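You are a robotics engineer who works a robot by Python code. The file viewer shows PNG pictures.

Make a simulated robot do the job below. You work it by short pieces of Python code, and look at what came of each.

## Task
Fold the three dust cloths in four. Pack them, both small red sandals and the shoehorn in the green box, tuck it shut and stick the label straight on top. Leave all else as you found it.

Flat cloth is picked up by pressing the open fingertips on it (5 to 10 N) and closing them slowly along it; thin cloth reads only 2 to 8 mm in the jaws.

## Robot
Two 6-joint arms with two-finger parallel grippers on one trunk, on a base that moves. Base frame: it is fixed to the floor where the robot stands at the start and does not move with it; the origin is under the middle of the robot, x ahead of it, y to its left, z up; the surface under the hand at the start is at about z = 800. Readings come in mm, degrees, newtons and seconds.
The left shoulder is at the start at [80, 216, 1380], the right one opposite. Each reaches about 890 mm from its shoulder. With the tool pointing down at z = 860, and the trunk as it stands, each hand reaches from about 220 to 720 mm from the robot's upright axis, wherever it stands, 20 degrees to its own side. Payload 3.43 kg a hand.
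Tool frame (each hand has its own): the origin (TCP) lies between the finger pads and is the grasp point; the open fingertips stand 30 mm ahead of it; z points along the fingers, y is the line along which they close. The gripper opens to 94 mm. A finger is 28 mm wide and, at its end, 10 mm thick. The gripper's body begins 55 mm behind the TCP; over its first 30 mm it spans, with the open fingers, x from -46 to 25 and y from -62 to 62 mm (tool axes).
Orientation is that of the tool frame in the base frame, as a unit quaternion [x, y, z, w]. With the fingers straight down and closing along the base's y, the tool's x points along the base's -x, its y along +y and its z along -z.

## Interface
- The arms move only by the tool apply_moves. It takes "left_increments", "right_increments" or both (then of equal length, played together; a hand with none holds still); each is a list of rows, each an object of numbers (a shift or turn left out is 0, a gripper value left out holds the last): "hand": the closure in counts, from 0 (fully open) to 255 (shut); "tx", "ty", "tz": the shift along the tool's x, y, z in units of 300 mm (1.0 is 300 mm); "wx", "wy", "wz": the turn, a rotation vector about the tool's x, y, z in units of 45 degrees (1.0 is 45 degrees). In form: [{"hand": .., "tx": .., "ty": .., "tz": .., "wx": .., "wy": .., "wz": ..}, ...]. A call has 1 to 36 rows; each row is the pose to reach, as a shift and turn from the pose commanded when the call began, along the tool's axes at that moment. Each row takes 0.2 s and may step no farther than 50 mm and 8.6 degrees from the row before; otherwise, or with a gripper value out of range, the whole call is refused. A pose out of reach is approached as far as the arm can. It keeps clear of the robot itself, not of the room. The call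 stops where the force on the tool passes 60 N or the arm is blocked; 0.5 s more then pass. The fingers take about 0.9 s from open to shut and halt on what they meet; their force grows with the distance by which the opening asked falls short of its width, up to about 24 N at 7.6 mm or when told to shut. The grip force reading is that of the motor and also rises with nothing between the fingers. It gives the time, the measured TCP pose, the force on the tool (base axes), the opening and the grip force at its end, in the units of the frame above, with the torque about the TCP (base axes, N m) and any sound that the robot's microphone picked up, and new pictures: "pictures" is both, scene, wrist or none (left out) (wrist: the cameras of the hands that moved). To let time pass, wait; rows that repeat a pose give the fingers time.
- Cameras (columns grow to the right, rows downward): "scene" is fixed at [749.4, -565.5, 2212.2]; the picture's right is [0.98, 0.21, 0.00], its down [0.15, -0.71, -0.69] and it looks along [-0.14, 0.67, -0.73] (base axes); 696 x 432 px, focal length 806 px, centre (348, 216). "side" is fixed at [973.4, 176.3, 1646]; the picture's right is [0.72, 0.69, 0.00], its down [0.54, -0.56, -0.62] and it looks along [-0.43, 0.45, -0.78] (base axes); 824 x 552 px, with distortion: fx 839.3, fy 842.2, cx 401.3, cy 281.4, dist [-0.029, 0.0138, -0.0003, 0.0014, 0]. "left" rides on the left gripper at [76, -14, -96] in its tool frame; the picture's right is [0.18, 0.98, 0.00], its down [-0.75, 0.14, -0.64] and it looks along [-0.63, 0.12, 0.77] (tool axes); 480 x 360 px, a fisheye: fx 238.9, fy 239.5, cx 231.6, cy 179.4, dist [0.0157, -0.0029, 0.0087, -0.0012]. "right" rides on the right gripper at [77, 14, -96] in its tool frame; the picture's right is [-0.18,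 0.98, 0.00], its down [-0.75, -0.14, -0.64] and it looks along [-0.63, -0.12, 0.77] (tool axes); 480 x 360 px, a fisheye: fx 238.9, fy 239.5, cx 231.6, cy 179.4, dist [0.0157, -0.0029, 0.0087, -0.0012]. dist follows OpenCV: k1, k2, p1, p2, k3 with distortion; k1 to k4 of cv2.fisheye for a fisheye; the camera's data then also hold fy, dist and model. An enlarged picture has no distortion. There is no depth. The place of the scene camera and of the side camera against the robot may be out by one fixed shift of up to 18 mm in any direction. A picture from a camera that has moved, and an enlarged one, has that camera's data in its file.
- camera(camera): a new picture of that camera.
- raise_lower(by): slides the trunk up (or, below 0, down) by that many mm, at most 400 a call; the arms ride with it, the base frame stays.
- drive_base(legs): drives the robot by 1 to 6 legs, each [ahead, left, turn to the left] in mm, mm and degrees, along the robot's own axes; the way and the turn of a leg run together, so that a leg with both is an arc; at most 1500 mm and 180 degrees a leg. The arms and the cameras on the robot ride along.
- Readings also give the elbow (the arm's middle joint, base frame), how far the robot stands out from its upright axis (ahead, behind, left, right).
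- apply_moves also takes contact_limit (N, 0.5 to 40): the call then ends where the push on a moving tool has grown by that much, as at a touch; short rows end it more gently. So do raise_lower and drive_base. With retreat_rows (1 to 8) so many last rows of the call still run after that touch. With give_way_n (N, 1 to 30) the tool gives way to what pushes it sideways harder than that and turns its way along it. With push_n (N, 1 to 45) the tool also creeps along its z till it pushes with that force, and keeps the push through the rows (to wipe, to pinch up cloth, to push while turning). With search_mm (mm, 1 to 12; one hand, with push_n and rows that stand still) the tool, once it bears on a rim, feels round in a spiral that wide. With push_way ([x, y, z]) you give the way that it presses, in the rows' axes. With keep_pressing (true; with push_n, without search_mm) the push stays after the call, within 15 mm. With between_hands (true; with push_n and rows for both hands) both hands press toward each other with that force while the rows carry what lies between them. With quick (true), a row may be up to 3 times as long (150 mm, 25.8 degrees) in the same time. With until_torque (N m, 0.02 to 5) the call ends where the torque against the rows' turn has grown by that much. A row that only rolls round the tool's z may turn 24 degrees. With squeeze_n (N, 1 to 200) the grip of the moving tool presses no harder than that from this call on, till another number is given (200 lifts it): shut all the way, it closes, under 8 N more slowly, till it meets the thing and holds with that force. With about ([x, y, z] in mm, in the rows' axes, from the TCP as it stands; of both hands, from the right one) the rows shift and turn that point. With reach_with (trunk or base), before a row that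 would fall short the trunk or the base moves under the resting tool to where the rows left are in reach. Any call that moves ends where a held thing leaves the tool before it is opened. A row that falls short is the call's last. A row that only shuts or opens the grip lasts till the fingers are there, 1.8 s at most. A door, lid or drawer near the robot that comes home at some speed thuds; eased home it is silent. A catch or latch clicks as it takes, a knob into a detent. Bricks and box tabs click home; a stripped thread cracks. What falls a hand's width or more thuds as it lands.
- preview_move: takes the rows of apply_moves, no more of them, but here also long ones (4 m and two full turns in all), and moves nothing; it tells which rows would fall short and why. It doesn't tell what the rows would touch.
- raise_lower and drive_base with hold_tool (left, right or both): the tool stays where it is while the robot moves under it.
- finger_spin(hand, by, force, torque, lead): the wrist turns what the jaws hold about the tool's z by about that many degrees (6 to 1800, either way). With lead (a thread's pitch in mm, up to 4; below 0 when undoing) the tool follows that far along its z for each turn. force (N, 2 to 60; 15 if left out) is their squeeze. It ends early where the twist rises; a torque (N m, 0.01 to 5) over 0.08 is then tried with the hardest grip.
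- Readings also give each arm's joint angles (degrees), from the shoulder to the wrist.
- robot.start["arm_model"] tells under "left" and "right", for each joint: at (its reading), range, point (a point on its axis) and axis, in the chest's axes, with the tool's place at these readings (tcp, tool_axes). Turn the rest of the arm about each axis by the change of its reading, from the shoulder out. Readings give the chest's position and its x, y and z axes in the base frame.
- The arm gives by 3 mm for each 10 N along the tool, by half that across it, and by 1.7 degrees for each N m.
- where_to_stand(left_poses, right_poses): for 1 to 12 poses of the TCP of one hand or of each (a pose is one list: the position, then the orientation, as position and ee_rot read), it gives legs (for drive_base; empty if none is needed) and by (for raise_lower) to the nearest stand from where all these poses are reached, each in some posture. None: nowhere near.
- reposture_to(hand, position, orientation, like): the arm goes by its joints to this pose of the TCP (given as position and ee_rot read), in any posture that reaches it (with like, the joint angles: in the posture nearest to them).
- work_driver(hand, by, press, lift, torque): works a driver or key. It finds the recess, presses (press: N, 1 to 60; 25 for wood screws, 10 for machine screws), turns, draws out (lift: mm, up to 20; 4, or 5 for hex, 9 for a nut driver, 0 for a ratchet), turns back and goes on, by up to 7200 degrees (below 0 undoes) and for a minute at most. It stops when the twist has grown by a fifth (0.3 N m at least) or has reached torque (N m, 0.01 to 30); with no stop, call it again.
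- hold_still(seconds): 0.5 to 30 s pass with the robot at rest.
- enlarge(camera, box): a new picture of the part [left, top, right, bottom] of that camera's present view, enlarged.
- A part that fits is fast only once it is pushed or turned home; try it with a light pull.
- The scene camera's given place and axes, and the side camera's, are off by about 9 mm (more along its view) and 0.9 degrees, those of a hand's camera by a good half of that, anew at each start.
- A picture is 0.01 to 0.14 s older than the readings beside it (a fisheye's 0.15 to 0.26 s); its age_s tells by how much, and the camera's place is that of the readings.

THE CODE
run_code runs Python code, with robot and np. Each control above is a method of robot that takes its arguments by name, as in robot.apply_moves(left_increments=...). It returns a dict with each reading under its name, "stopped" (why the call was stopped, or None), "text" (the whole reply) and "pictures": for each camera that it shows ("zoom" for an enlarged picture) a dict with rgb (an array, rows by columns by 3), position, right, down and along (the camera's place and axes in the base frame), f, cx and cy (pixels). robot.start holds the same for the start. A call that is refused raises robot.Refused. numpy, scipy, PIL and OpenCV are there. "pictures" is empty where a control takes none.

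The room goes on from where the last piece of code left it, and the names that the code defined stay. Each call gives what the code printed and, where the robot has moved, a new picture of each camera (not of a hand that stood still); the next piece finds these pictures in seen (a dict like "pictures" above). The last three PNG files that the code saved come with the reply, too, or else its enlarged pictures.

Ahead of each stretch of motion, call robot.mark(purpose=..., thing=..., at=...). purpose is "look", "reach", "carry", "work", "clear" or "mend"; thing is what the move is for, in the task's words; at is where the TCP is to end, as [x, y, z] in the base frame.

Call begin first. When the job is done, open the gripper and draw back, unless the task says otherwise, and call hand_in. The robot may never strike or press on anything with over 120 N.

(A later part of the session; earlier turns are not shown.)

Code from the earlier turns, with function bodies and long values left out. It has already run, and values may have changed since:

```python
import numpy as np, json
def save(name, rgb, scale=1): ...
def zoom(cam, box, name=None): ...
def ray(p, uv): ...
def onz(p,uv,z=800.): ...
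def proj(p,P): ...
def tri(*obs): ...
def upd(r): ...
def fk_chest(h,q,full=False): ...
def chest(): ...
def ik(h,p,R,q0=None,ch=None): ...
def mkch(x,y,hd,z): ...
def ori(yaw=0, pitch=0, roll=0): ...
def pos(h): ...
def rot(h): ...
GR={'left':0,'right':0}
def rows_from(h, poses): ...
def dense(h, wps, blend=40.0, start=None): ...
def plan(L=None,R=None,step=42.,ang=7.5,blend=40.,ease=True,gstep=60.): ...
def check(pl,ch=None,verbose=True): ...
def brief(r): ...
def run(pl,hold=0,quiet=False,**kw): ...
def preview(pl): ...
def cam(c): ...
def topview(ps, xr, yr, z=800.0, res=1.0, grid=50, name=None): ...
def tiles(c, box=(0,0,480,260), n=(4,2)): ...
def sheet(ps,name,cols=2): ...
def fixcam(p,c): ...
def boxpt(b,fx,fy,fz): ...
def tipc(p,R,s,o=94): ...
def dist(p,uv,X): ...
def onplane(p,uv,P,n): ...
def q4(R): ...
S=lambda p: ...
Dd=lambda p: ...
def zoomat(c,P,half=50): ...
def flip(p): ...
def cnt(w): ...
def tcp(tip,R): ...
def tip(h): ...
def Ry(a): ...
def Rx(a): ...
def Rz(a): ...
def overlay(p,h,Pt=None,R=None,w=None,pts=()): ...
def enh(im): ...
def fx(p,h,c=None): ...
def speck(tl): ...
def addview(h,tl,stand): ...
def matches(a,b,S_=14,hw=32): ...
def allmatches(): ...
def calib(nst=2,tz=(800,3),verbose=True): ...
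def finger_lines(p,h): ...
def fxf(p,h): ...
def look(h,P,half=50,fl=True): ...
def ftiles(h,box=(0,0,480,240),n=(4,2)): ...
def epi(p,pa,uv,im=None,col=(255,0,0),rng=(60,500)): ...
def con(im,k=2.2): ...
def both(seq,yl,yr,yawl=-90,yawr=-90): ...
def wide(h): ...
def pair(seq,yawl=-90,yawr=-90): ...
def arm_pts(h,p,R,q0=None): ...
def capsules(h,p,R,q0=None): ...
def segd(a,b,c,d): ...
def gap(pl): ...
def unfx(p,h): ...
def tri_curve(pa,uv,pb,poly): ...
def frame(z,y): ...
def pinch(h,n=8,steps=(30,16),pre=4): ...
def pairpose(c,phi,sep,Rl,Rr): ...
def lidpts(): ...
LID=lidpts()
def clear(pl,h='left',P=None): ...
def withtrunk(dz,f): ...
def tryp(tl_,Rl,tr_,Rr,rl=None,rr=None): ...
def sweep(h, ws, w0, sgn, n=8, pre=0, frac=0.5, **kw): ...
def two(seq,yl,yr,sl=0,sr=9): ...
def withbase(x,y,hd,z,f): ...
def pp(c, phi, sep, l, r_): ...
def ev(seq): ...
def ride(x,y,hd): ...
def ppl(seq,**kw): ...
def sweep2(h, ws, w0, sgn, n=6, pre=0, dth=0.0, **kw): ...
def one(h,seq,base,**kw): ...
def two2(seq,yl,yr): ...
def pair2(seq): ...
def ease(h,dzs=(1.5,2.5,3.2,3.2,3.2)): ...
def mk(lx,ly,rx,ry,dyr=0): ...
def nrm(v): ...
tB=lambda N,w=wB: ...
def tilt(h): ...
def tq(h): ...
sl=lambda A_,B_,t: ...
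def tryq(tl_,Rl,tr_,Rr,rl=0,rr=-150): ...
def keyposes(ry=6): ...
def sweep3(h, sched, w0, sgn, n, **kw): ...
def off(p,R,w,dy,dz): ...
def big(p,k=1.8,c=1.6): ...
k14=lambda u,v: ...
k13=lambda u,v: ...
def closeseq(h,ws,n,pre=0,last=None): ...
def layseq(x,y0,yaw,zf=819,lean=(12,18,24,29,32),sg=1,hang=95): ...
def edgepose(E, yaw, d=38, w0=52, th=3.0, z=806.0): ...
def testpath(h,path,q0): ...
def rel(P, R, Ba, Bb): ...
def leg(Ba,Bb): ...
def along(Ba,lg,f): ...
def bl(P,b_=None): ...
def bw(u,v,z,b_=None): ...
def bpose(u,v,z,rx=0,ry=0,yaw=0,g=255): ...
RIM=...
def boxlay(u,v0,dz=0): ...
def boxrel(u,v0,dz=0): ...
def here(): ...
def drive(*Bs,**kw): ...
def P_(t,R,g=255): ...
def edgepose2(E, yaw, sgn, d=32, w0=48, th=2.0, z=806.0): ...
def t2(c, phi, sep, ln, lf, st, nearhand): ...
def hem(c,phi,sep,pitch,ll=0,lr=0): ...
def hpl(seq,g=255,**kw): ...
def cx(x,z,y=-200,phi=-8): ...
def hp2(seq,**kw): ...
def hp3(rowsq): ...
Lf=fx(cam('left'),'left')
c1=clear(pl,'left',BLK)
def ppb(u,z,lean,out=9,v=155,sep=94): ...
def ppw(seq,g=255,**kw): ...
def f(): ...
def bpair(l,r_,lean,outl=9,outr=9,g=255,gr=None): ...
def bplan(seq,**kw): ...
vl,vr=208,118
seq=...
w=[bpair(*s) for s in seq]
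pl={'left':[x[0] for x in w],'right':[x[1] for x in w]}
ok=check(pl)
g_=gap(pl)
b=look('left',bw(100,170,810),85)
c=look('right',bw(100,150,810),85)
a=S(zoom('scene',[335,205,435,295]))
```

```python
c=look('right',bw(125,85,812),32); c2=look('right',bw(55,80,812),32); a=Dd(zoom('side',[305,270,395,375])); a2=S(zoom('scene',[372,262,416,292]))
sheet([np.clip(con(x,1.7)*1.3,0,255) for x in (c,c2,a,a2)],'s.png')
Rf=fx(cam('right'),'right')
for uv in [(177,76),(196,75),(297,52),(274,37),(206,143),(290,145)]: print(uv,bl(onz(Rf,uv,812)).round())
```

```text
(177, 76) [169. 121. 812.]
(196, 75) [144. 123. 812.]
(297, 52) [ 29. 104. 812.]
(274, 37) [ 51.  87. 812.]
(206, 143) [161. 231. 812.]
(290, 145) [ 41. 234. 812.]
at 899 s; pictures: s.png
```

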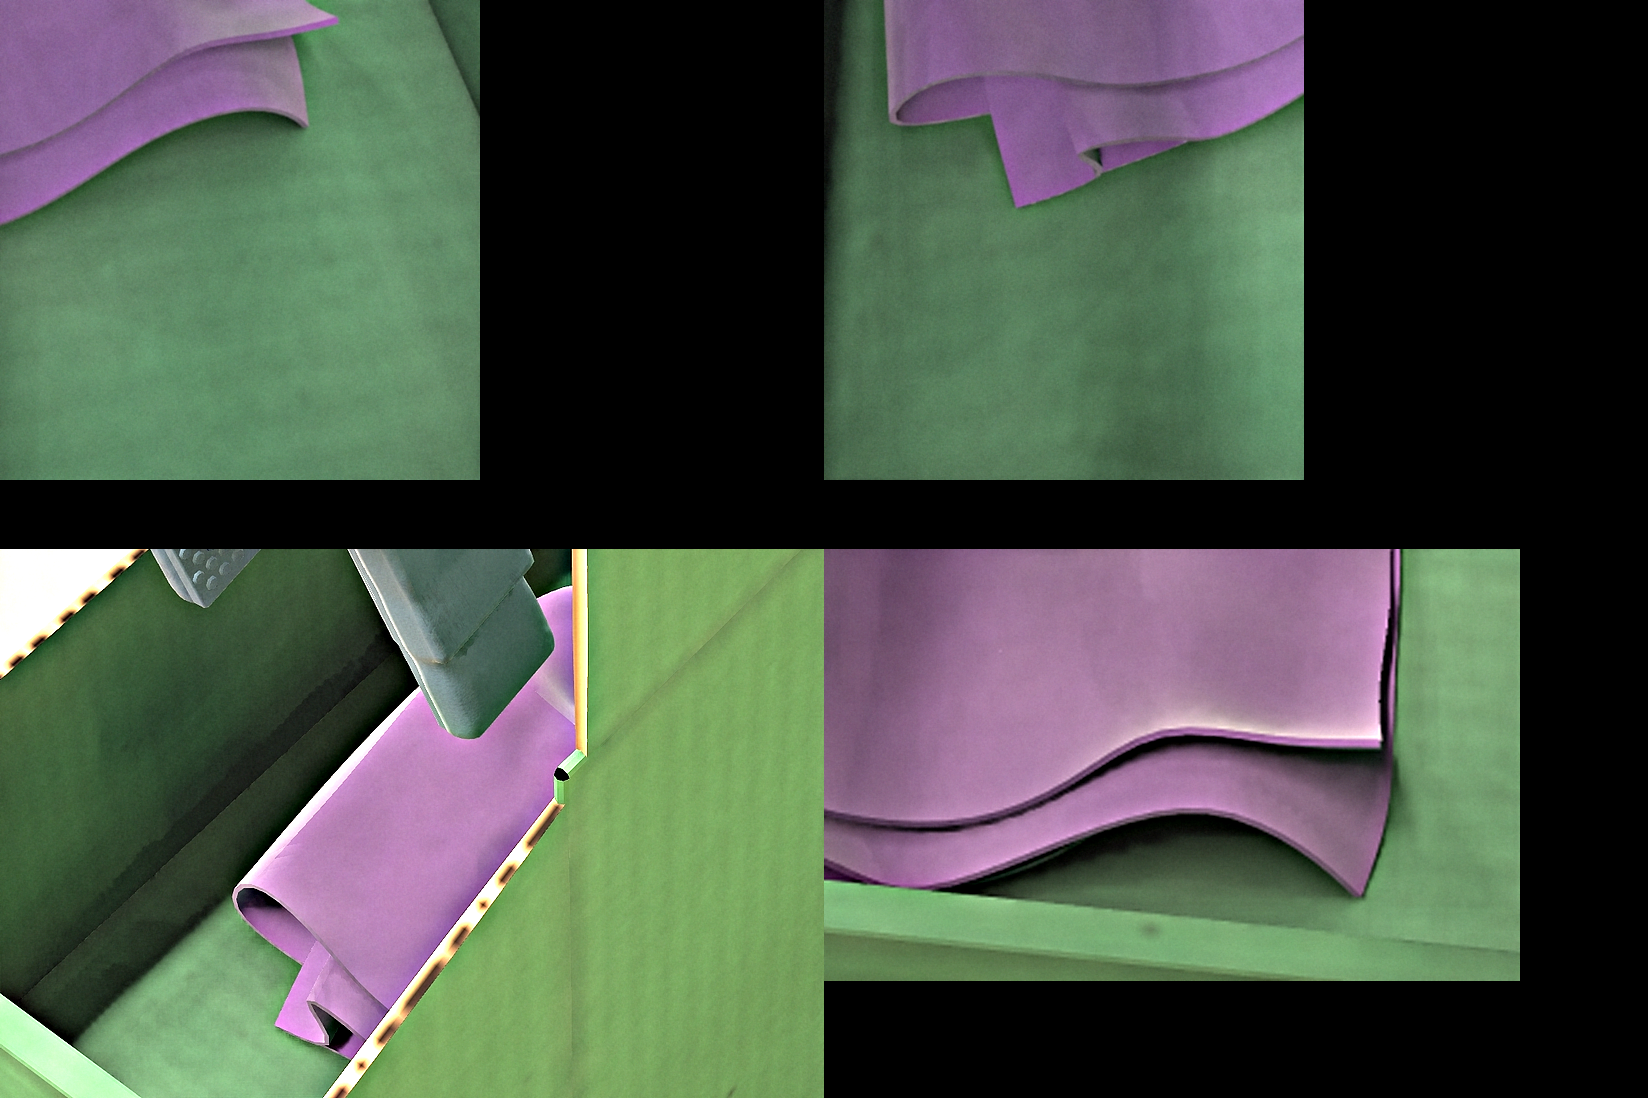

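```python
BT=(286,0,6.)
def drivecheck(Bs,P=None):
    P=LID if P is None else P; B=here(); B00=B; worst=(1e9,)
    C=[(h,k,a,b,r_) for h in ('left','right') for k,(a,b,r_) in enumerate(capsules(h,pos(h),rot(h)))]
    for b_ in Bs:
        lg=leg(B,b_)
        for f in np.linspace(0,1,15):
            Bf=along(B,lg,f)
            for h,k,a,b,r_ in C:
                a2=rel(a,np.eye(3),B00,Bf)[0]; b2=rel(b,np.eye(3),B00,Bf)[0]
                t=np.clip((P-a2)@(b2-a2)/((b2-a2)@(b2-a2)),0,1); worst=min(worst,(np.linalg.norm(P-a2-t[:,None]*(b2-a2),axis=1).min()-r_,h,k,tuple(np.round(Bf))))
        B=b_
    print(worst); return worst[0]
drivecheck([(90,110,8.),BT]); drivecheck([(90,110,8.),BT],RIM)
```

```text
(np.float64(33.665469597885995), 'left', 6, (np.float64(188.0), np.float64(56.0), np.float64(7.0)))
(np.float64(23.366929585568933), 'right', 7, (np.float64(73.0), np.float64(335.0), np.float64(14.0)))
at 899 s; pictures: none, as the robot has not moved
```

```python
assert drivecheck([(90,70,7.),BT])>40
robot.mark(purpose='reach',thing='teal dust cloth',at=[850.,-15.,835.])
r=drive((90,70,7.),BT)
pl=ppw([((850,40,935),-48,115,(6,9),(6,-9),cnt(70)),((897,-20,925),-8.5,98,(3,9),(3,-8),cnt(74))],step=30)
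ok=check(pl); g_=gap(pl); c1=clear(pl); assert ok and g_>10 and c1>30
r=run(pl,quiet=True); print(r['stopped'])
r=upd(robot.raise_lower(by=-80)); print(r['stopped'],r['chest position'],tip('left'),tip('right'))
Lf=fx(cam('left'),'left'); Rf=fx(cam('right'),'right')
topview([Lf],(790,1030),(-90,150),z=806,res=.4,grid=20,name='t1.png'); topview([Rf],(790,1030),(-90,150),z=806,res=.4,grid=20,name='t2.png')
a=look('left',(840,10,808),85); b=look('right',(960,0,808),85); sheet([np.clip(con(x,1.6)*1.2,0,255) for x in (a,b)],'s.png')
```

```text
(np.float64(53.819393662463355), 'left', 6, (np.float64(188.0), np.float64(35.0), np.float64(6.0)))
t=904.1 stopped=None
  left [808.4, 134.1, 974.1] F [1.2, 0.5, 0.9] open 64.8 grip 0.0
  right [797.2, 21.0, 974.3] F [2.1, -0.5, 1.8] open 65.4 grip 0.0
base [290.3, -6.0, 5.8] chest [292.2, -3.1, 1398.8]
left 13 rows; worst ik err 0.0 
   qmin [ -33.26   13.42    0.     78.97   -5.79 -104.75  -82.84] qmax [-14.18  28.27   0.   104.48   6.24 -99.7   17.3 ] 
   qend [-33.26  28.27   0.    78.97  -5.79 -99.7   17.3 ]
right 13 rows; worst ik err 0.0 
   qmin [ -22.66   13.13    0.     47.86    1.46 -105.83 -155.1 ] qmax [-10.03  45.83   0.   104.87  11.1  -99.79 -59.34] 
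   qend [ -10.03   45.83    0.     47.86    6.15  -99.79 -155.1 ]
least gap between arms -30 (parts 1,1) at row 12
left arm to obstacle: 115 (part 6, row 0)
Traceback (most recent call last):
  File "code409", line 5, in <module>
    ok=check(pl); g_=gap(pl); c1=clear(pl); assert ok and g_>10 and c1>30
                                                   ^^^^^^^^^^^^^^^^^^^^^^
AssertionError
at 904 s; pictures: scene, right, left, side
```

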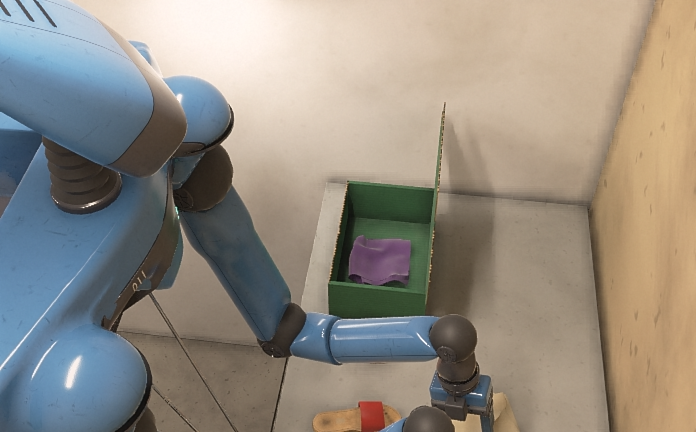

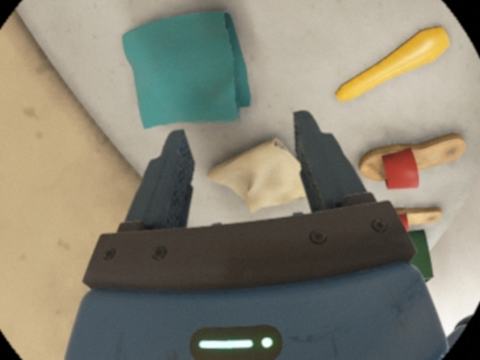

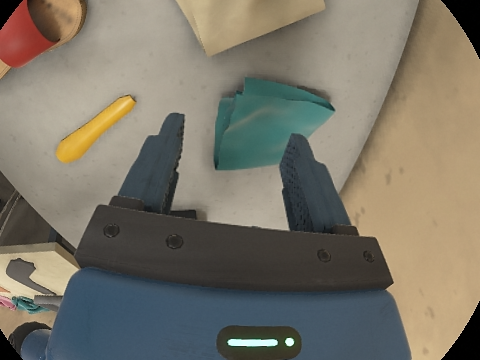

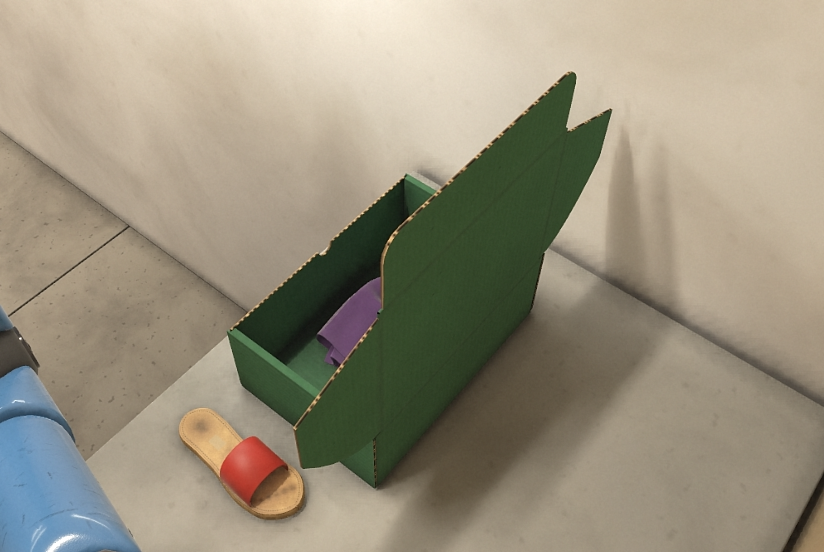

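```python
a=look('left',(920,60,808),70); b=look('right',(910,25,808),80); a2=look('left',(985,100,808),22); b2=look('right',(965,-30,808),30)
sheet([np.clip(con(x,1.7)*1.25,0,255) for x in (a,b,a2,b2)],'s.png')
Lf=fx(cam('left'),'left'); Rf=fx(cam('right'),'right')
topview([Lf],(790,1030),(-90,150),z=806,res=.4,grid=20,name='t1.png'); topview([Rf],(790,1030),(-90,150),z=806,res=.4,grid=20,name='t2.png');
```

```text
at 904 s; pictures: s.png, t1.png, t2.png
```

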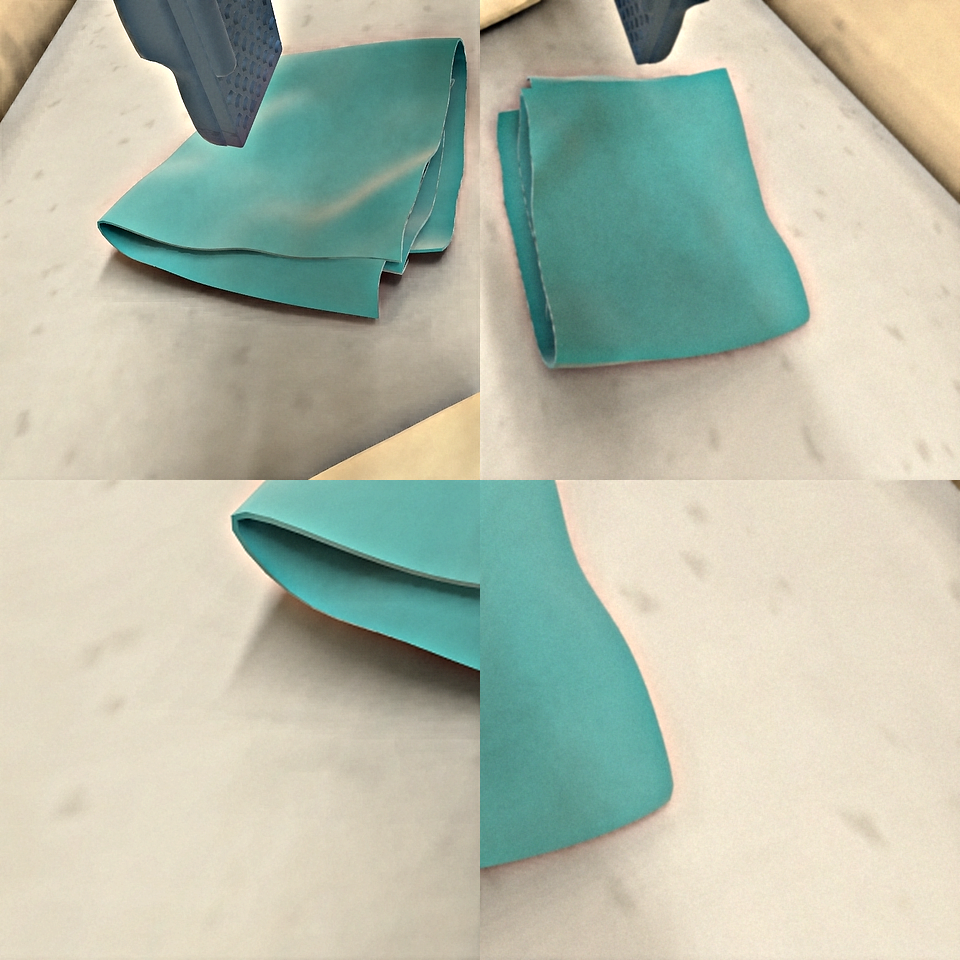

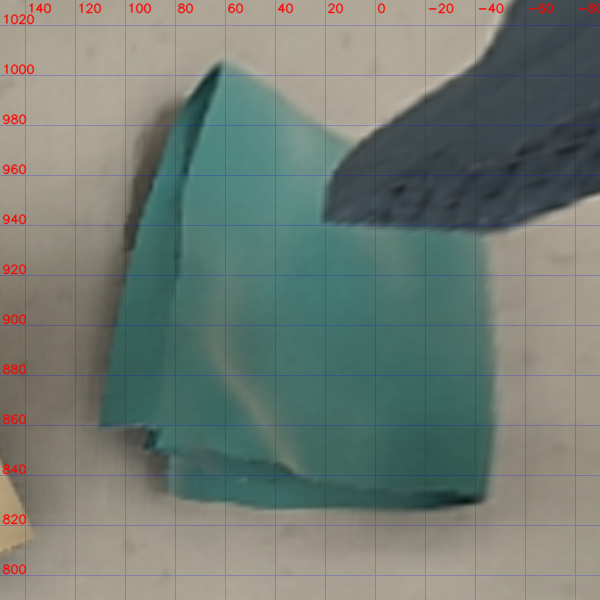

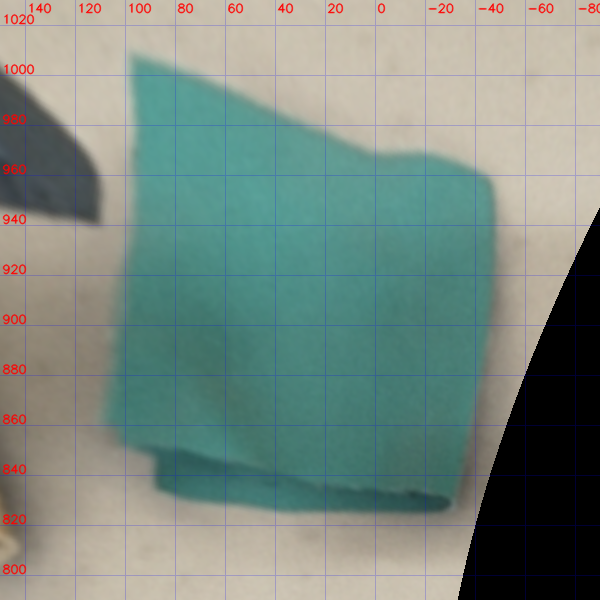

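```python
def edgepose3(E,yaw,flipped,d,w0,th,z):
    # closed edge point E, packet toward the yawed +y; flipped: camera on the far side
    return edgepose2(E,yaw+(180 if flipped else 0),-1 if flipped else 1,d=d,w0=w0,th=th,z=z)
tr,Rr=edgepose3((944,-47),-6,True,50,64,2.4,925); Rl=Rz(-6)@Rx(-12)@Ry(8)@ori(0); print(tr)
pl=plan(L=[P_((825,110,948),sl(rot('left'),Rl,.5),cnt(68)),P_((830,60,950),Rl,cnt(70))],R=[P_((885,-5,938),sl(rot('right'),Rr,.5),cnt(64)),P_(tr,Rr,cnt(64))],step=30)
ok=check(pl); g_=gap(pl); c1=clear(pl); assert ok and g_>10 and c1>30
robot.mark(purpose='reach',thing='teal dust cloth, folded edge',at=[float(tr[0]),float(tr[1]),833.])
r=run(pl,quiet=True); print(r['stopped'])
r=upd(robot.raise_lower(by=-82)); print(r['stopped'],r['chest position'],tip('left'),tip('right'))
a=look('left',(840,0,808),75); b=look('right',(955,-25,808),80); sheet([np.clip(con(a,1.6)*1.2,0,255),overlay(dict(b,rgb=con(b,1.5)),'right',tr*[1,1,0]+[0,0,803],Rr,64)],'s.png')
```

```text
[945.88 -29.07 923.66]
left 14 rows; worst ik err 0.0 
   qmin [ -19.25   13.72    0.     94.9     6.87 -106.81  -83.29] qmax [ -13.62   20.72    0.    104.24   11.15 -104.58   12.21] 
   qend [ -19.25   20.72    0.     94.9    11.15 -105.78   12.21]
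right 14 rows; worst ik err 0.0 
   qmin [ -22.97   12.99    0.     60.47    0.78 -103.33 -156.4 ] qmax [-11.38  39.12   0.   105.09   5.48 -98.71 -59.11] 
   qend [ -11.38   39.12    0.     60.47    2.29  -98.71 -156.4 ]
least gap between arms 27 (parts 5,5) at row 0
left arm to obstacle: 113 (part 6, row 0)
None
None [294.2, -4.1, 1317.0] [831.68  59.56 868.04] [947.13 -30.14 841.63]
at 909 s; pictures: scene, right, left, side, s.png
```

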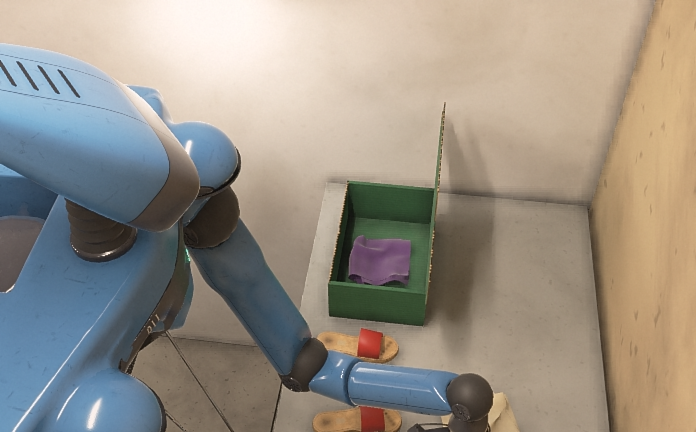

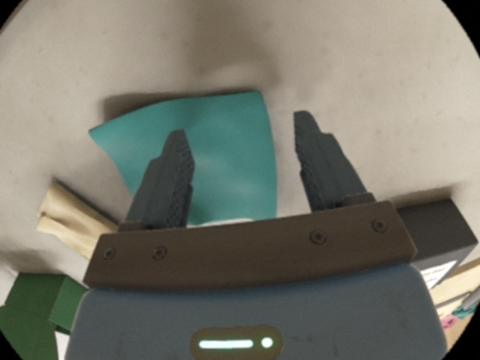

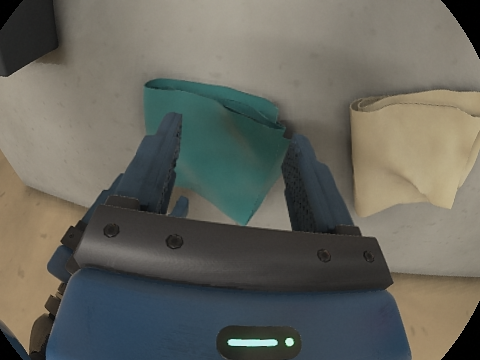

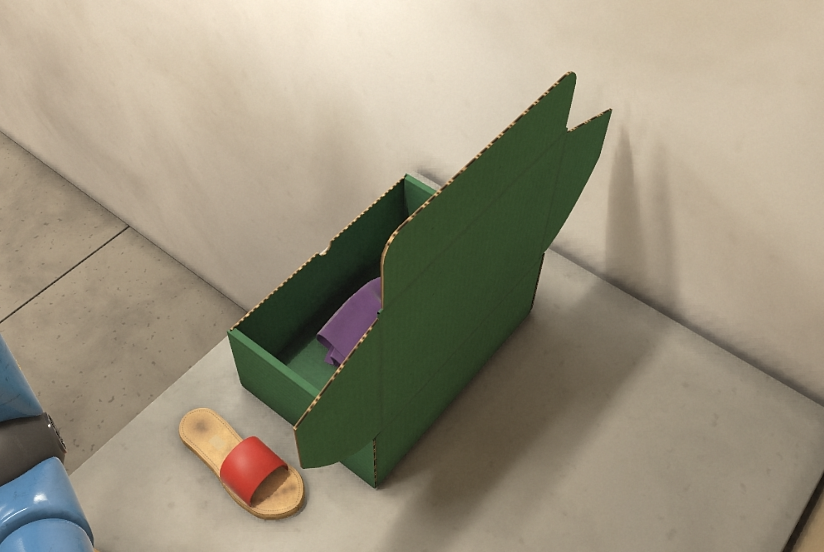

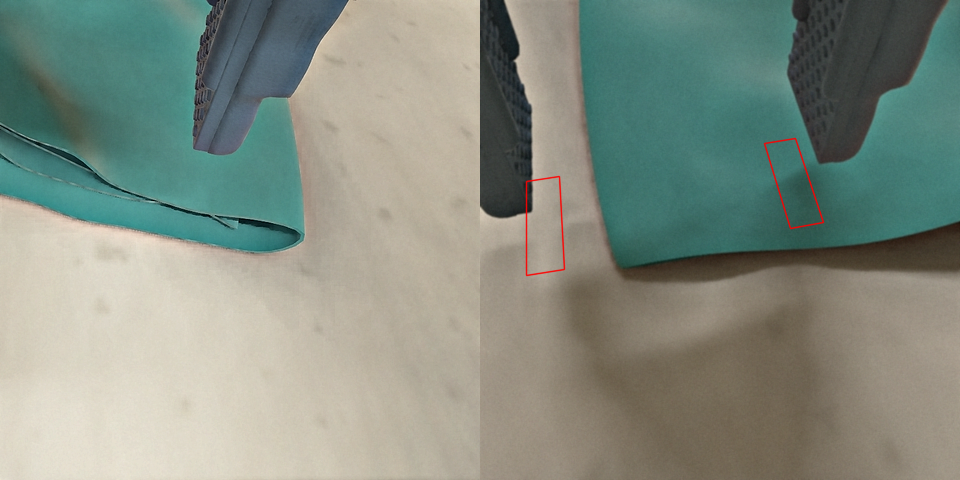

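```python
tr2=tr*[1,1,0]+[-1.5,0,808]
run(plan(R=[P_(tr2,Rr,cnt(64))],step=20),quiet=True)
sch=[(64,2.4),(64,2.4),(64,2.4),(57,2.7),(50,3.),(43,3.4),(36,3.9),(29,4.6),(22,5.4),(16,6.3),(12,7.)]
r=sweep3('right',sch,64,-1,9)
r=upd(robot.apply_moves(right_increments=[dict(tx=0.,hand=255)],push_n=5)); GR['right']=255; brief(r)
a=look('left',(870,0,808),85); b=look('right',tip('right')+[8,10,12],90); sheet([np.clip(con(x,1.6)*1.2,0,255) for x in (a,b)],'s.png')
```

```text
t=912.8 stopped=None
  left [827.4, 65.9, 896.8] F [1.6, -1.3, 1.0] open 67.8 grip 0.0
  right [948.0, -6.9, 832.7] F [-0.2, -2.9, 8.0] open 15.3 grip 10.0
  tip [948.37  -3.26 802.92] tilt -7.0 [ 0.19 -0.01  0.06]
t=913.5 stopped=None
  left [827.6, 66.2, 896.7] F [1.5, -1.3, 0.9] open 67.8 grip 0.1
  right [947.8, -6.6, 833.2] F [1.8, -2.6, 5.1] open 7.5 grip 16.6
at 914 s; pictures: scene, right, side, s.png
```

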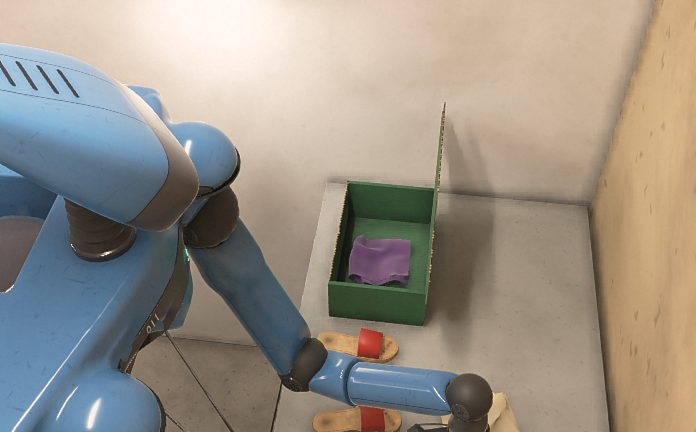

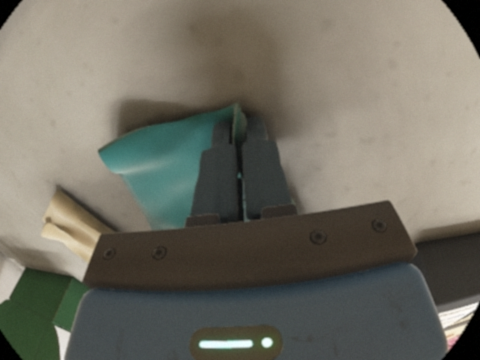

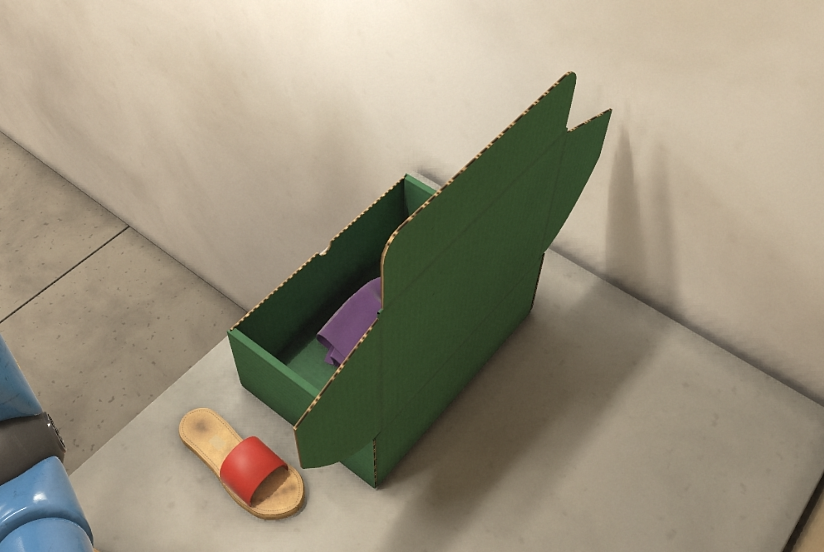

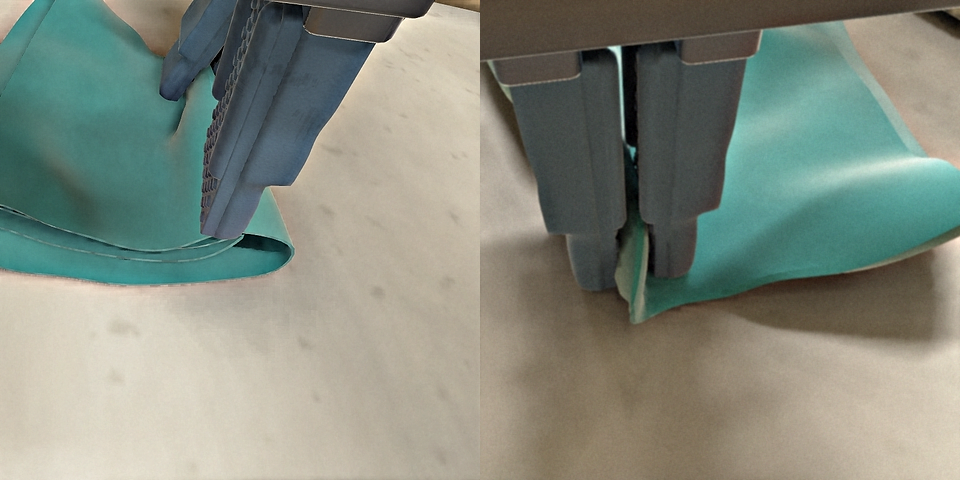

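```python
Rr=Rz(-6)@Rx(23)@Ry(-8)@ori(180); tr=tip('right')+[0,-2,11]
tl,Rl=edgepose3((853,-34),-8,False,55,72,2.3,848)
pl=plan(L=[P_(tl+[-8,25,14],sl(rot('left'),Rl,.5),cnt(72)),P_(tl,Rl,cnt(72))],R=[P_(tr,Rr),P_(tr,Rr)],step=20,ang=5)
ok=check(pl); g_=gap(pl)
tl2=tl*[1,1,0]+[0,0,803]; tryq(tl2,Rl,tr,Rr,rl=20,rr=-160); tryq(tl2+[4,28,0],Rl,tr,Rr,rl=20,rr=-160)
```

```text
left 7 rows; worst ik err 0.0 
   qmin [ -31.63   21.51    0.     67.76   -2.24 -105.73   12.73] qmax [ -20.32   35.58    0.     93.68   10.05 -104.06   17.25] 
   qend [ -31.63   35.58    0.     67.76   -2.24 -104.06   17.25]
right 7 rows; worst ik err 0.0 
   qmin [ -11.21   39.56    0.     46.79    8.84  -90.04 -164.89] qmax [  -5.14   41.97    0.     52.63   24.24  -89.46 -156.93] 
   qend [  -5.14   41.97    0.     46.79   24.24  -90.04 -164.89]
least gap between arms -1 (parts 2,1) at row 6
   ['l e0 q4 61 q7 18', 'r e0 q4 47 q7 -165'] gap -5 lid 217 blkR 129 blkL 75
   ['l e0 q4 64 q7 15', 'r e0 q4 47 q7 -165'] gap 4 lid 207 blkR 129 blkL 100
at 914 s; pictures: none, as the robot has not moved
```

```python
for rx,ry,yw,ly in [(32,-8,-6,0),(32,-8,-10,5),(35,-4,-12,5),(35,-10,-12,7),(38,-6,-14,7)]:
    Rr_=Rz(yw)@Rx(rx)@Ry(ry)@ori(180); Rl_=Rz(-8)@Rx(2.3)@Ry(ly)@ori(0); print(rx,ry,yw,ly); tryq(tl2,Rl_,tr+[0,-4,2],Rr_,rl=20,rr=-160)
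```

```text
32 -8 -6 0
   ['l e0 q4 61 q7 18', 'r e0 q4 48 q7 -170'] gap 1 lid 217 blkR 116 blkL 75
32 -8 -10 5
   ['l e0 q4 67 q7 18', 'r e0 q4 52 q7 -165'] gap 6 lid 222 blkR 110 blkL 71
35 -4 -12 5
   ['l e0 q4 67 q7 18', 'r e0 q4 60 q7 -163'] gap -2 lid 222 blkR 95 blkL 71
35 -10 -12 7
   ['l e0 q4 70 q7 18', 'r e0 q4 50 q7 -166'] gap 12 lid 225 blkR 107 blkL 70
38 -6 -14 7
   ['l e0 q4 70 q7 18', 'r e0 q4 58 q7 -164'] gap 4 lid 225 blkR 90 blkL 70
at 914 s; pictures: none, as the robot has not moved
```

```python
Rr=Rz(-10)@Rx(32)@Ry(-9)@ori(180); tr=tip('right')+[0,-8,13]
def edgepose4(E,yaw,flipped,d,w0,th,z,ry):
    R=Rz(yaw)@Rx(th)@Ry(ry)@ori(180 if flipped else 0); n=Rz(yaw)@np.array([0,1.,0]); ny=Rz(yaw)@Rx(th)@np.array([0,1.,0])
    return np.array([E[0],E[1],z])+n*d-ny*w0/2,R
tl,Rl=edgepose4((853,-35),-8,False,55,72,2.3,848,5)
pl=plan(L=[P_(tl+[-8,30,14],sl(rot('left'),Rl,.5),cnt(72)),P_(tl,Rl,cnt(72))],R=[P_(tr,Rr),P_(tr,Rr)],step=20,ang=5)
ok=check(pl); g_=gap(pl)
pv=robot.preview_move(left_increments=rows_from('left',pl['left']+[P_(tl*[1,1,0]+[0,0,803],Rl,cnt(72))]),right_increments=rows_from('right',pl['right']+[pl['right'][-1]])); print(pv['text'][:300])
assert ok and g_>3 and 'every row' in pv['text']
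robot.mark(purpose='reach',thing='teal dust cloth, folded edge',at=[float(tl[0]),float(tl[1]),833.])
r=run(pl)
a=look('left',(845,-5,808),85); sheet([overlay(dict(a,rgb=np.clip(con(a,1.6)*1.2,0,255)),'left',tl*[1,1,0]+[0,0,803],Rl,72)],'s.png',1)
```

```text
left 9 rows; worst ik err 0.0 
   qmin [ -32.39   21.07    0.     73.69   -3.82 -105.54   12.53] qmax [ -19.96   32.07    0.     94.34   10.33 -101.74   17.53] 
   qend [ -32.39   32.07    0.     73.69   -3.82 -101.74   17.53]
right 9 rows; worst ik err 0.0 
   qmin [ -11.17   38.29    0.     49.96    8.85  -89.32 -166.14] qmax [  -1.39   39.14    0.     53.83   33.11  -88.59 -156.63] 
   qend [  -1.39   38.72    0.     49.96   33.11  -88.59 -166.14]
least gap between arms 17 (parts 5,3) at row 8
every row is in reach
t=915.8 stopped=None
  left [853.5, -17.3, 876.4] F [0.9, 1.7, 2.5] open 70.8 grip 0.0
  right [949.1, -26.8, 838.4] F [1.9, -1.4, 0.1] open 6.6 grip 13.8
at 916 s; pictures: scene, right, left, side, s.png
```

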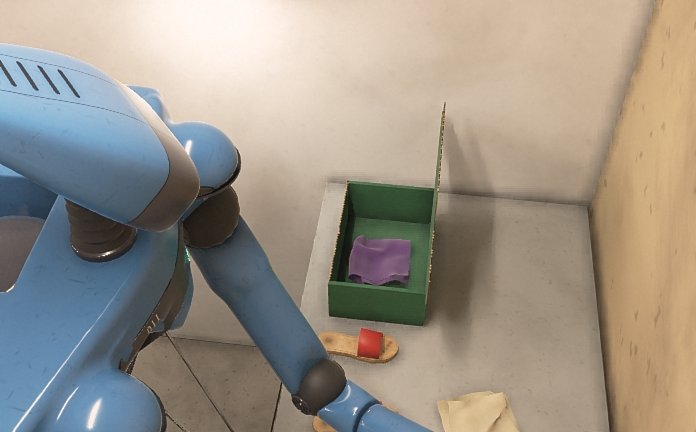

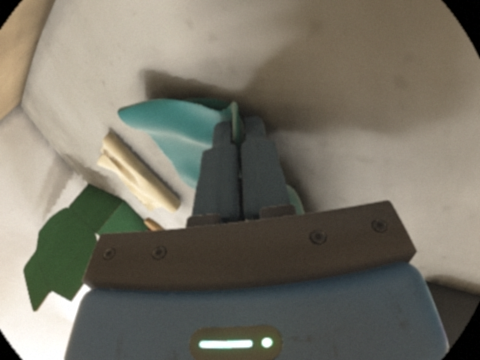

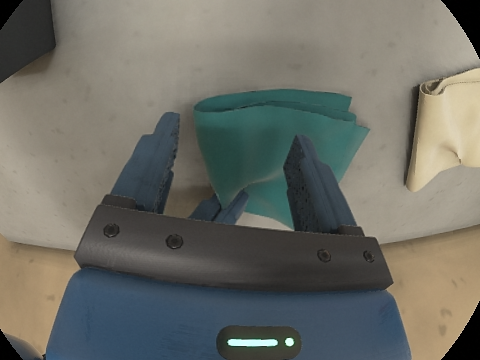

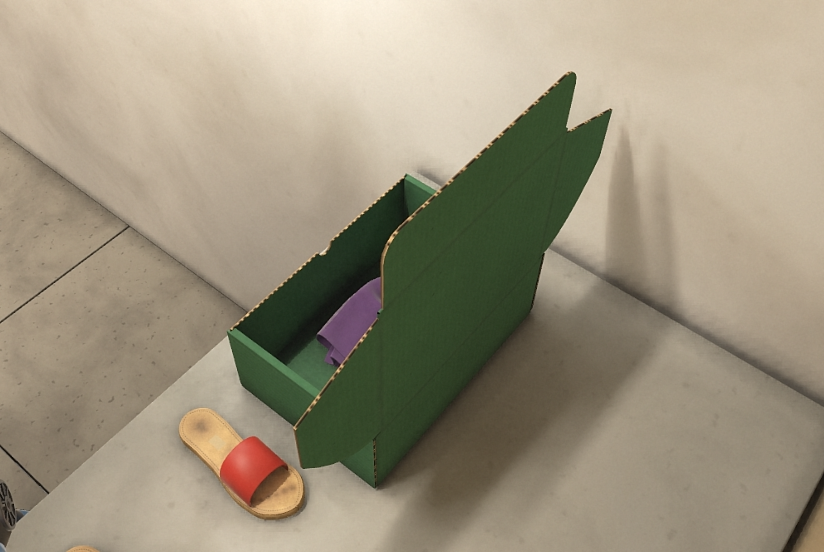

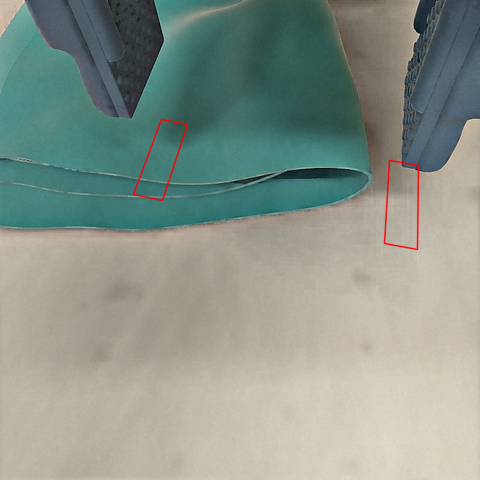

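```python
E=onz(a,(372,180),812); print(E,onz(a,(290,172),812),onz(a,(180,184),809),onz(a,(200,227),801))
tl,Rl=edgepose4((E[0]+25,E[1]-1),-8,False,57,72,2.3,809,5); print(tl)
pl=plan(L=[P_(tl+[0,0,20],Rl,cnt(72)),P_(tl,Rl,cnt(72))],step=20); ok=check(pl); g_=gap(pl)
pv=robot.preview_move(left_increments=rows_from('left',pl['left'])); print(pv['text'][:200])
```

```text
[851.57 -45.93 812.  ] [853.39 -20.   812.  ] [849.54  15.21 809.  ] [839.32   8.14 801.  ]
[879.49 -26.1  807.56]
left 4 rows; worst ik err 0.0 
   qmin [ -32.26   33.26    0.     59.1    -3.76 -100.14   17.54] qmax [-32.24  36.45   0.    70.8   -3.48 -91.52  18.06] 
   qend [-32.24  36.45   0.    59.1   -3.75 -91.52  18.06]
least gap between arms -19 (parts 5,5) at row 3
every row is in reach
at 916 s; pictures: scene, side
```

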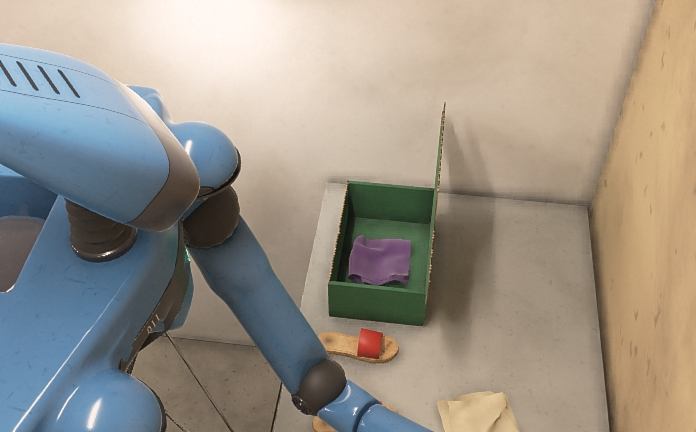

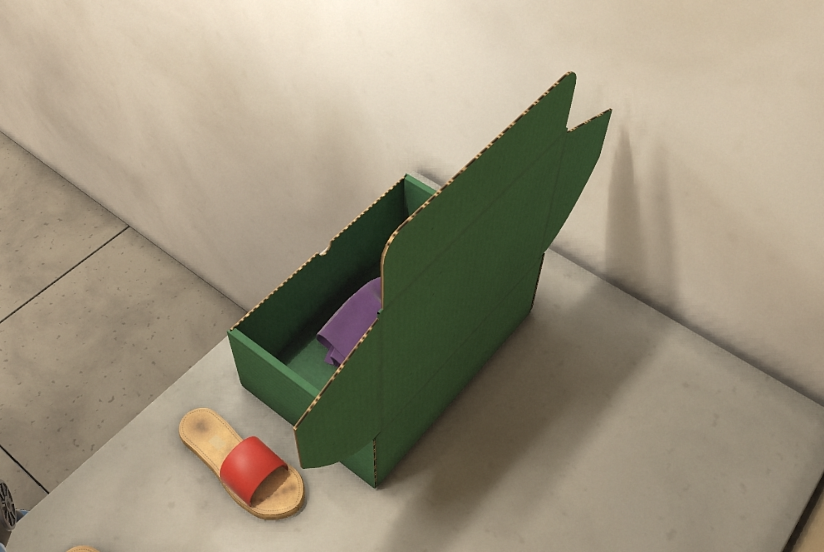

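```python
print(onz(a,(340,203),803),onz(a,(372,180),820),onz(a,(290,172),822))
for ry in (5,8,11):
    tl,Rl=edgepose4((856,-44),-8,False,57,72,2.3,809+ry*.2,ry); print(ry,tl); tryq(tl-[0,0,5],Rl,tip('right'),rot('right'),rl=20,rr=-160); tryq(tl+[4,30,-5],Rl,tip('right'),rot('right'),rl=20,rr=-160)
```

```text
[848.   -36.33 803.  ] [847.22 -44.73 820.  ] [847.84 -20.16 822.  ]
5 [858.93 -23.18 808.56]
   ['l e0 q4 65 q7 19', 'r e0 q4 50 q7 -166'] gap 2 lid 224 blkR 110 blkL 67
   ['l e0 q4 68 q7 15', 'r e0 q4 50 q7 -166'] gap 13 lid 212 blkR 110 blkL 94
8 [858.93 -23.18 809.16]
   ['l e0 q4 69 q7 19', 'r e0 q4 50 q7 -166'] gap 7 lid 227 blkR 110 blkL 65
   ['l e0 q4 72 q7 16', 'r e0 q4 50 q7 -166'] gap 18 lid 214 blkR 110 blkL 92
11 [858.93 -23.18 809.76]
   ['l e0 q4 72 q7 19', 'r e0 q4 50 q7 -166'] gap 13 lid 230 blkR 110 blkL 63
   ['l e0 q4 75 q7 16', 'r e0 q4 50 q7 -166'] gap 22 lid 216 blkR 110 blkL 90
at 916 s; pictures: none, as the robot has not moved
```

```python
tl,Rl=edgepose4((859,-44),-8,False,57,72,2.3,809.5,9)
pl=plan(L=[P_(tl+[0,0,20],Rl,cnt(72)),P_(tl,Rl,cnt(72))],step=20); ok=check(pl,verbose=False); g_=gap(pl); assert ok and g_>3
r=run(pl,quiet=True); print(r['stopped'],tilt('left'))
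sch=[(72,2.3),(72,2.3),(72,2.3),(65,2.5),(58,2.7),(51,3.),(44,3.4),(37,3.9),(30,4.5),(23,5.3),(17,6.1),(12,7.)]
r=sweep3('left',sch,72,1,9)
r=upd(robot.apply_moves(left_increments=[dict(tx=0.,hand=255)],push_n=5)); GR['left']=255; brief(r)
a=look('left',tip('left')+[-12,10,14],75); b=cam('left'); sheet([np.clip(con(x,1.6)*1.2,0,255) for x in (a,b)],'s.png')
```

```text
least gap between arms 6 (parts 5,5) at row 2
None 2.709080352799365
t=919.6 stopped=None
  left [862.5, 2.6, 835.3] F [1.8, -2.6, 8.0] open 12.3 grip 3.9
  right [948.6, -27.1, 838.8] F [1.6, -0.8, -0.1] open 6.6 grip 14.4
  tip [867.72   5.28 805.88] tilt 6.49 [-0.05  0.18  0.11]
t=924.8 stopped=None
  left [862.2, 3.1, 835.1] F [-0.1, 0.3, 5.3] open 6.9 grip 10.8
  right [948.3, -27.0, 839.1] F [1.6, -1.5, -0.8] open 5.7 grip 23.8
at 925 s; pictures: scene, left, side, s.png
```

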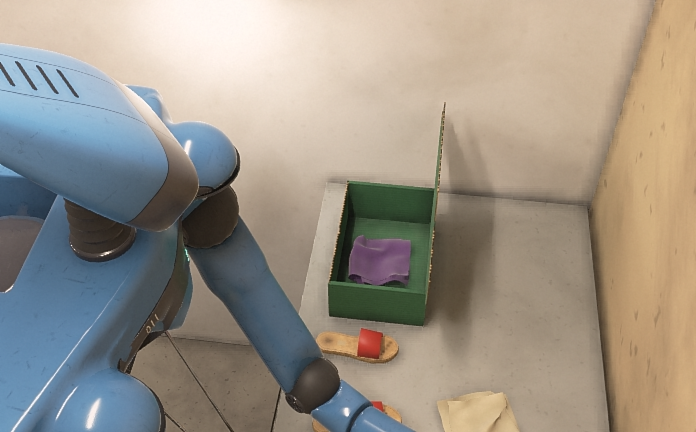

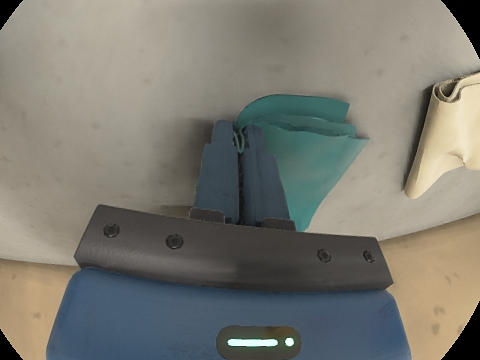

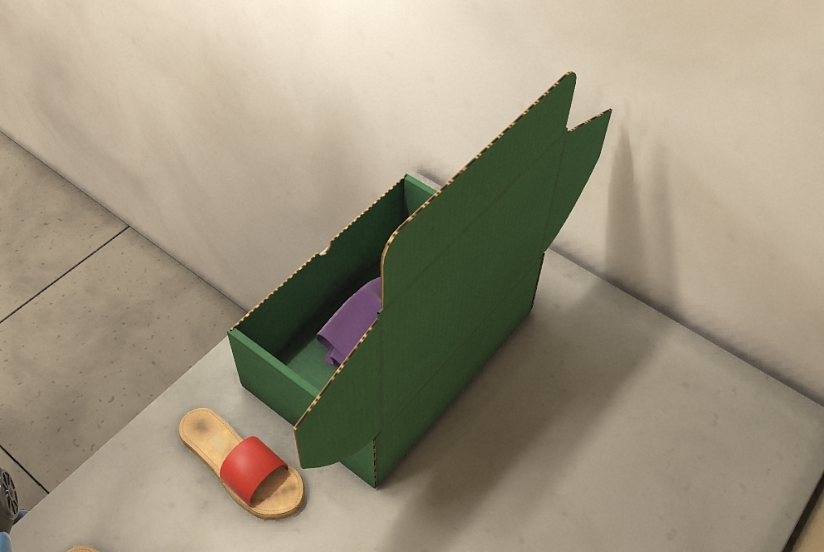

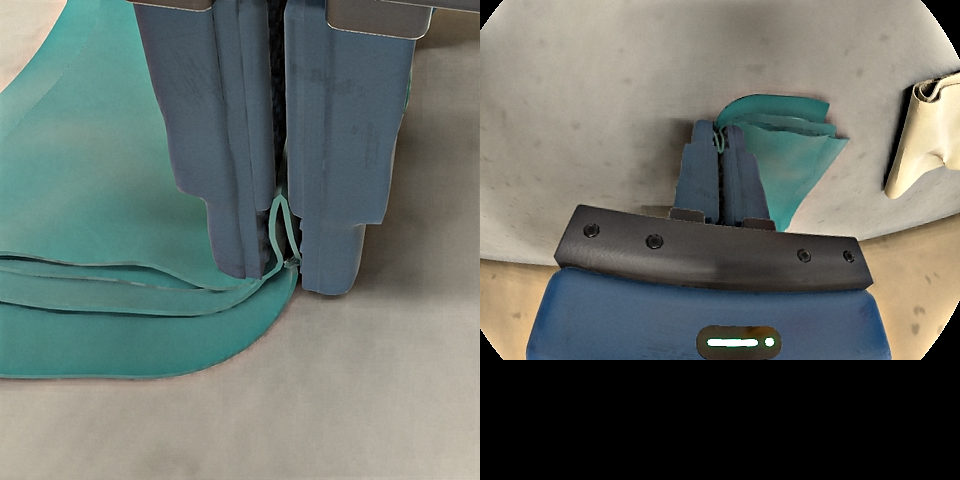

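```python
print(tip('left'),tip('right'))
robot.mark(purpose='carry',thing='teal dust cloth',at=[565.,589.,865.])
pl=ppw([((908,-5,835),-16,90,(4,10),(28,-8)),((900,0,880),-26,92,(5,12),(24,-7)),((885,5,935),-42,93,(10,14),(24,-4))],step=20,ang=5); ok=check(pl); g_=gap(pl); assert ok and g_>3
r=run(pl)
a=look('left',tip('left')+[-5,5,-35],100); b=look('right',tip('right')+[5,5,-35],100); sheet([np.clip(con(x,1.6)*1.2,0,255) for x in (a,b)],'s.png')
```

```text
[867.44   6.08 805.71] [946.32 -10.79 813.93]
left 9 rows; worst ik err 0.0 
   qmin [ -31.77   24.71    0.     72.31   -8.52 -109.2   -23.4 ] qmax [-27.8   28.95   0.   101.12  -4.41 -93.88  14.43] 
   qend [ -27.8    24.71    0.    101.12   -4.55 -109.2   -23.4 ]
right 9 rows; worst ik err 0.0 
   qmin [  -6.41   26.71    0.     52.72   17.62 -104.2  -163.55] qmax [  -1.66   37.74    0.     95.69   31.9   -89.28 -119.48] 
   qend [  -6.41   26.71    0.     95.69   17.62 -104.2  -119.48]
least gap between arms 12 (parts 5,5) at row 0
t=927.2 stopped=None
  left [842.5, 37.3, 960.8] F [6.0, -5.7, -0.9] open 6.6 grip 10.4
  right [912.5, -34.7, 962.0] F [-3.3, 4.4, 1.1] open 3.9 grip 23.8
at 927 s; pictures: scene, right, left, side, s.png
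```

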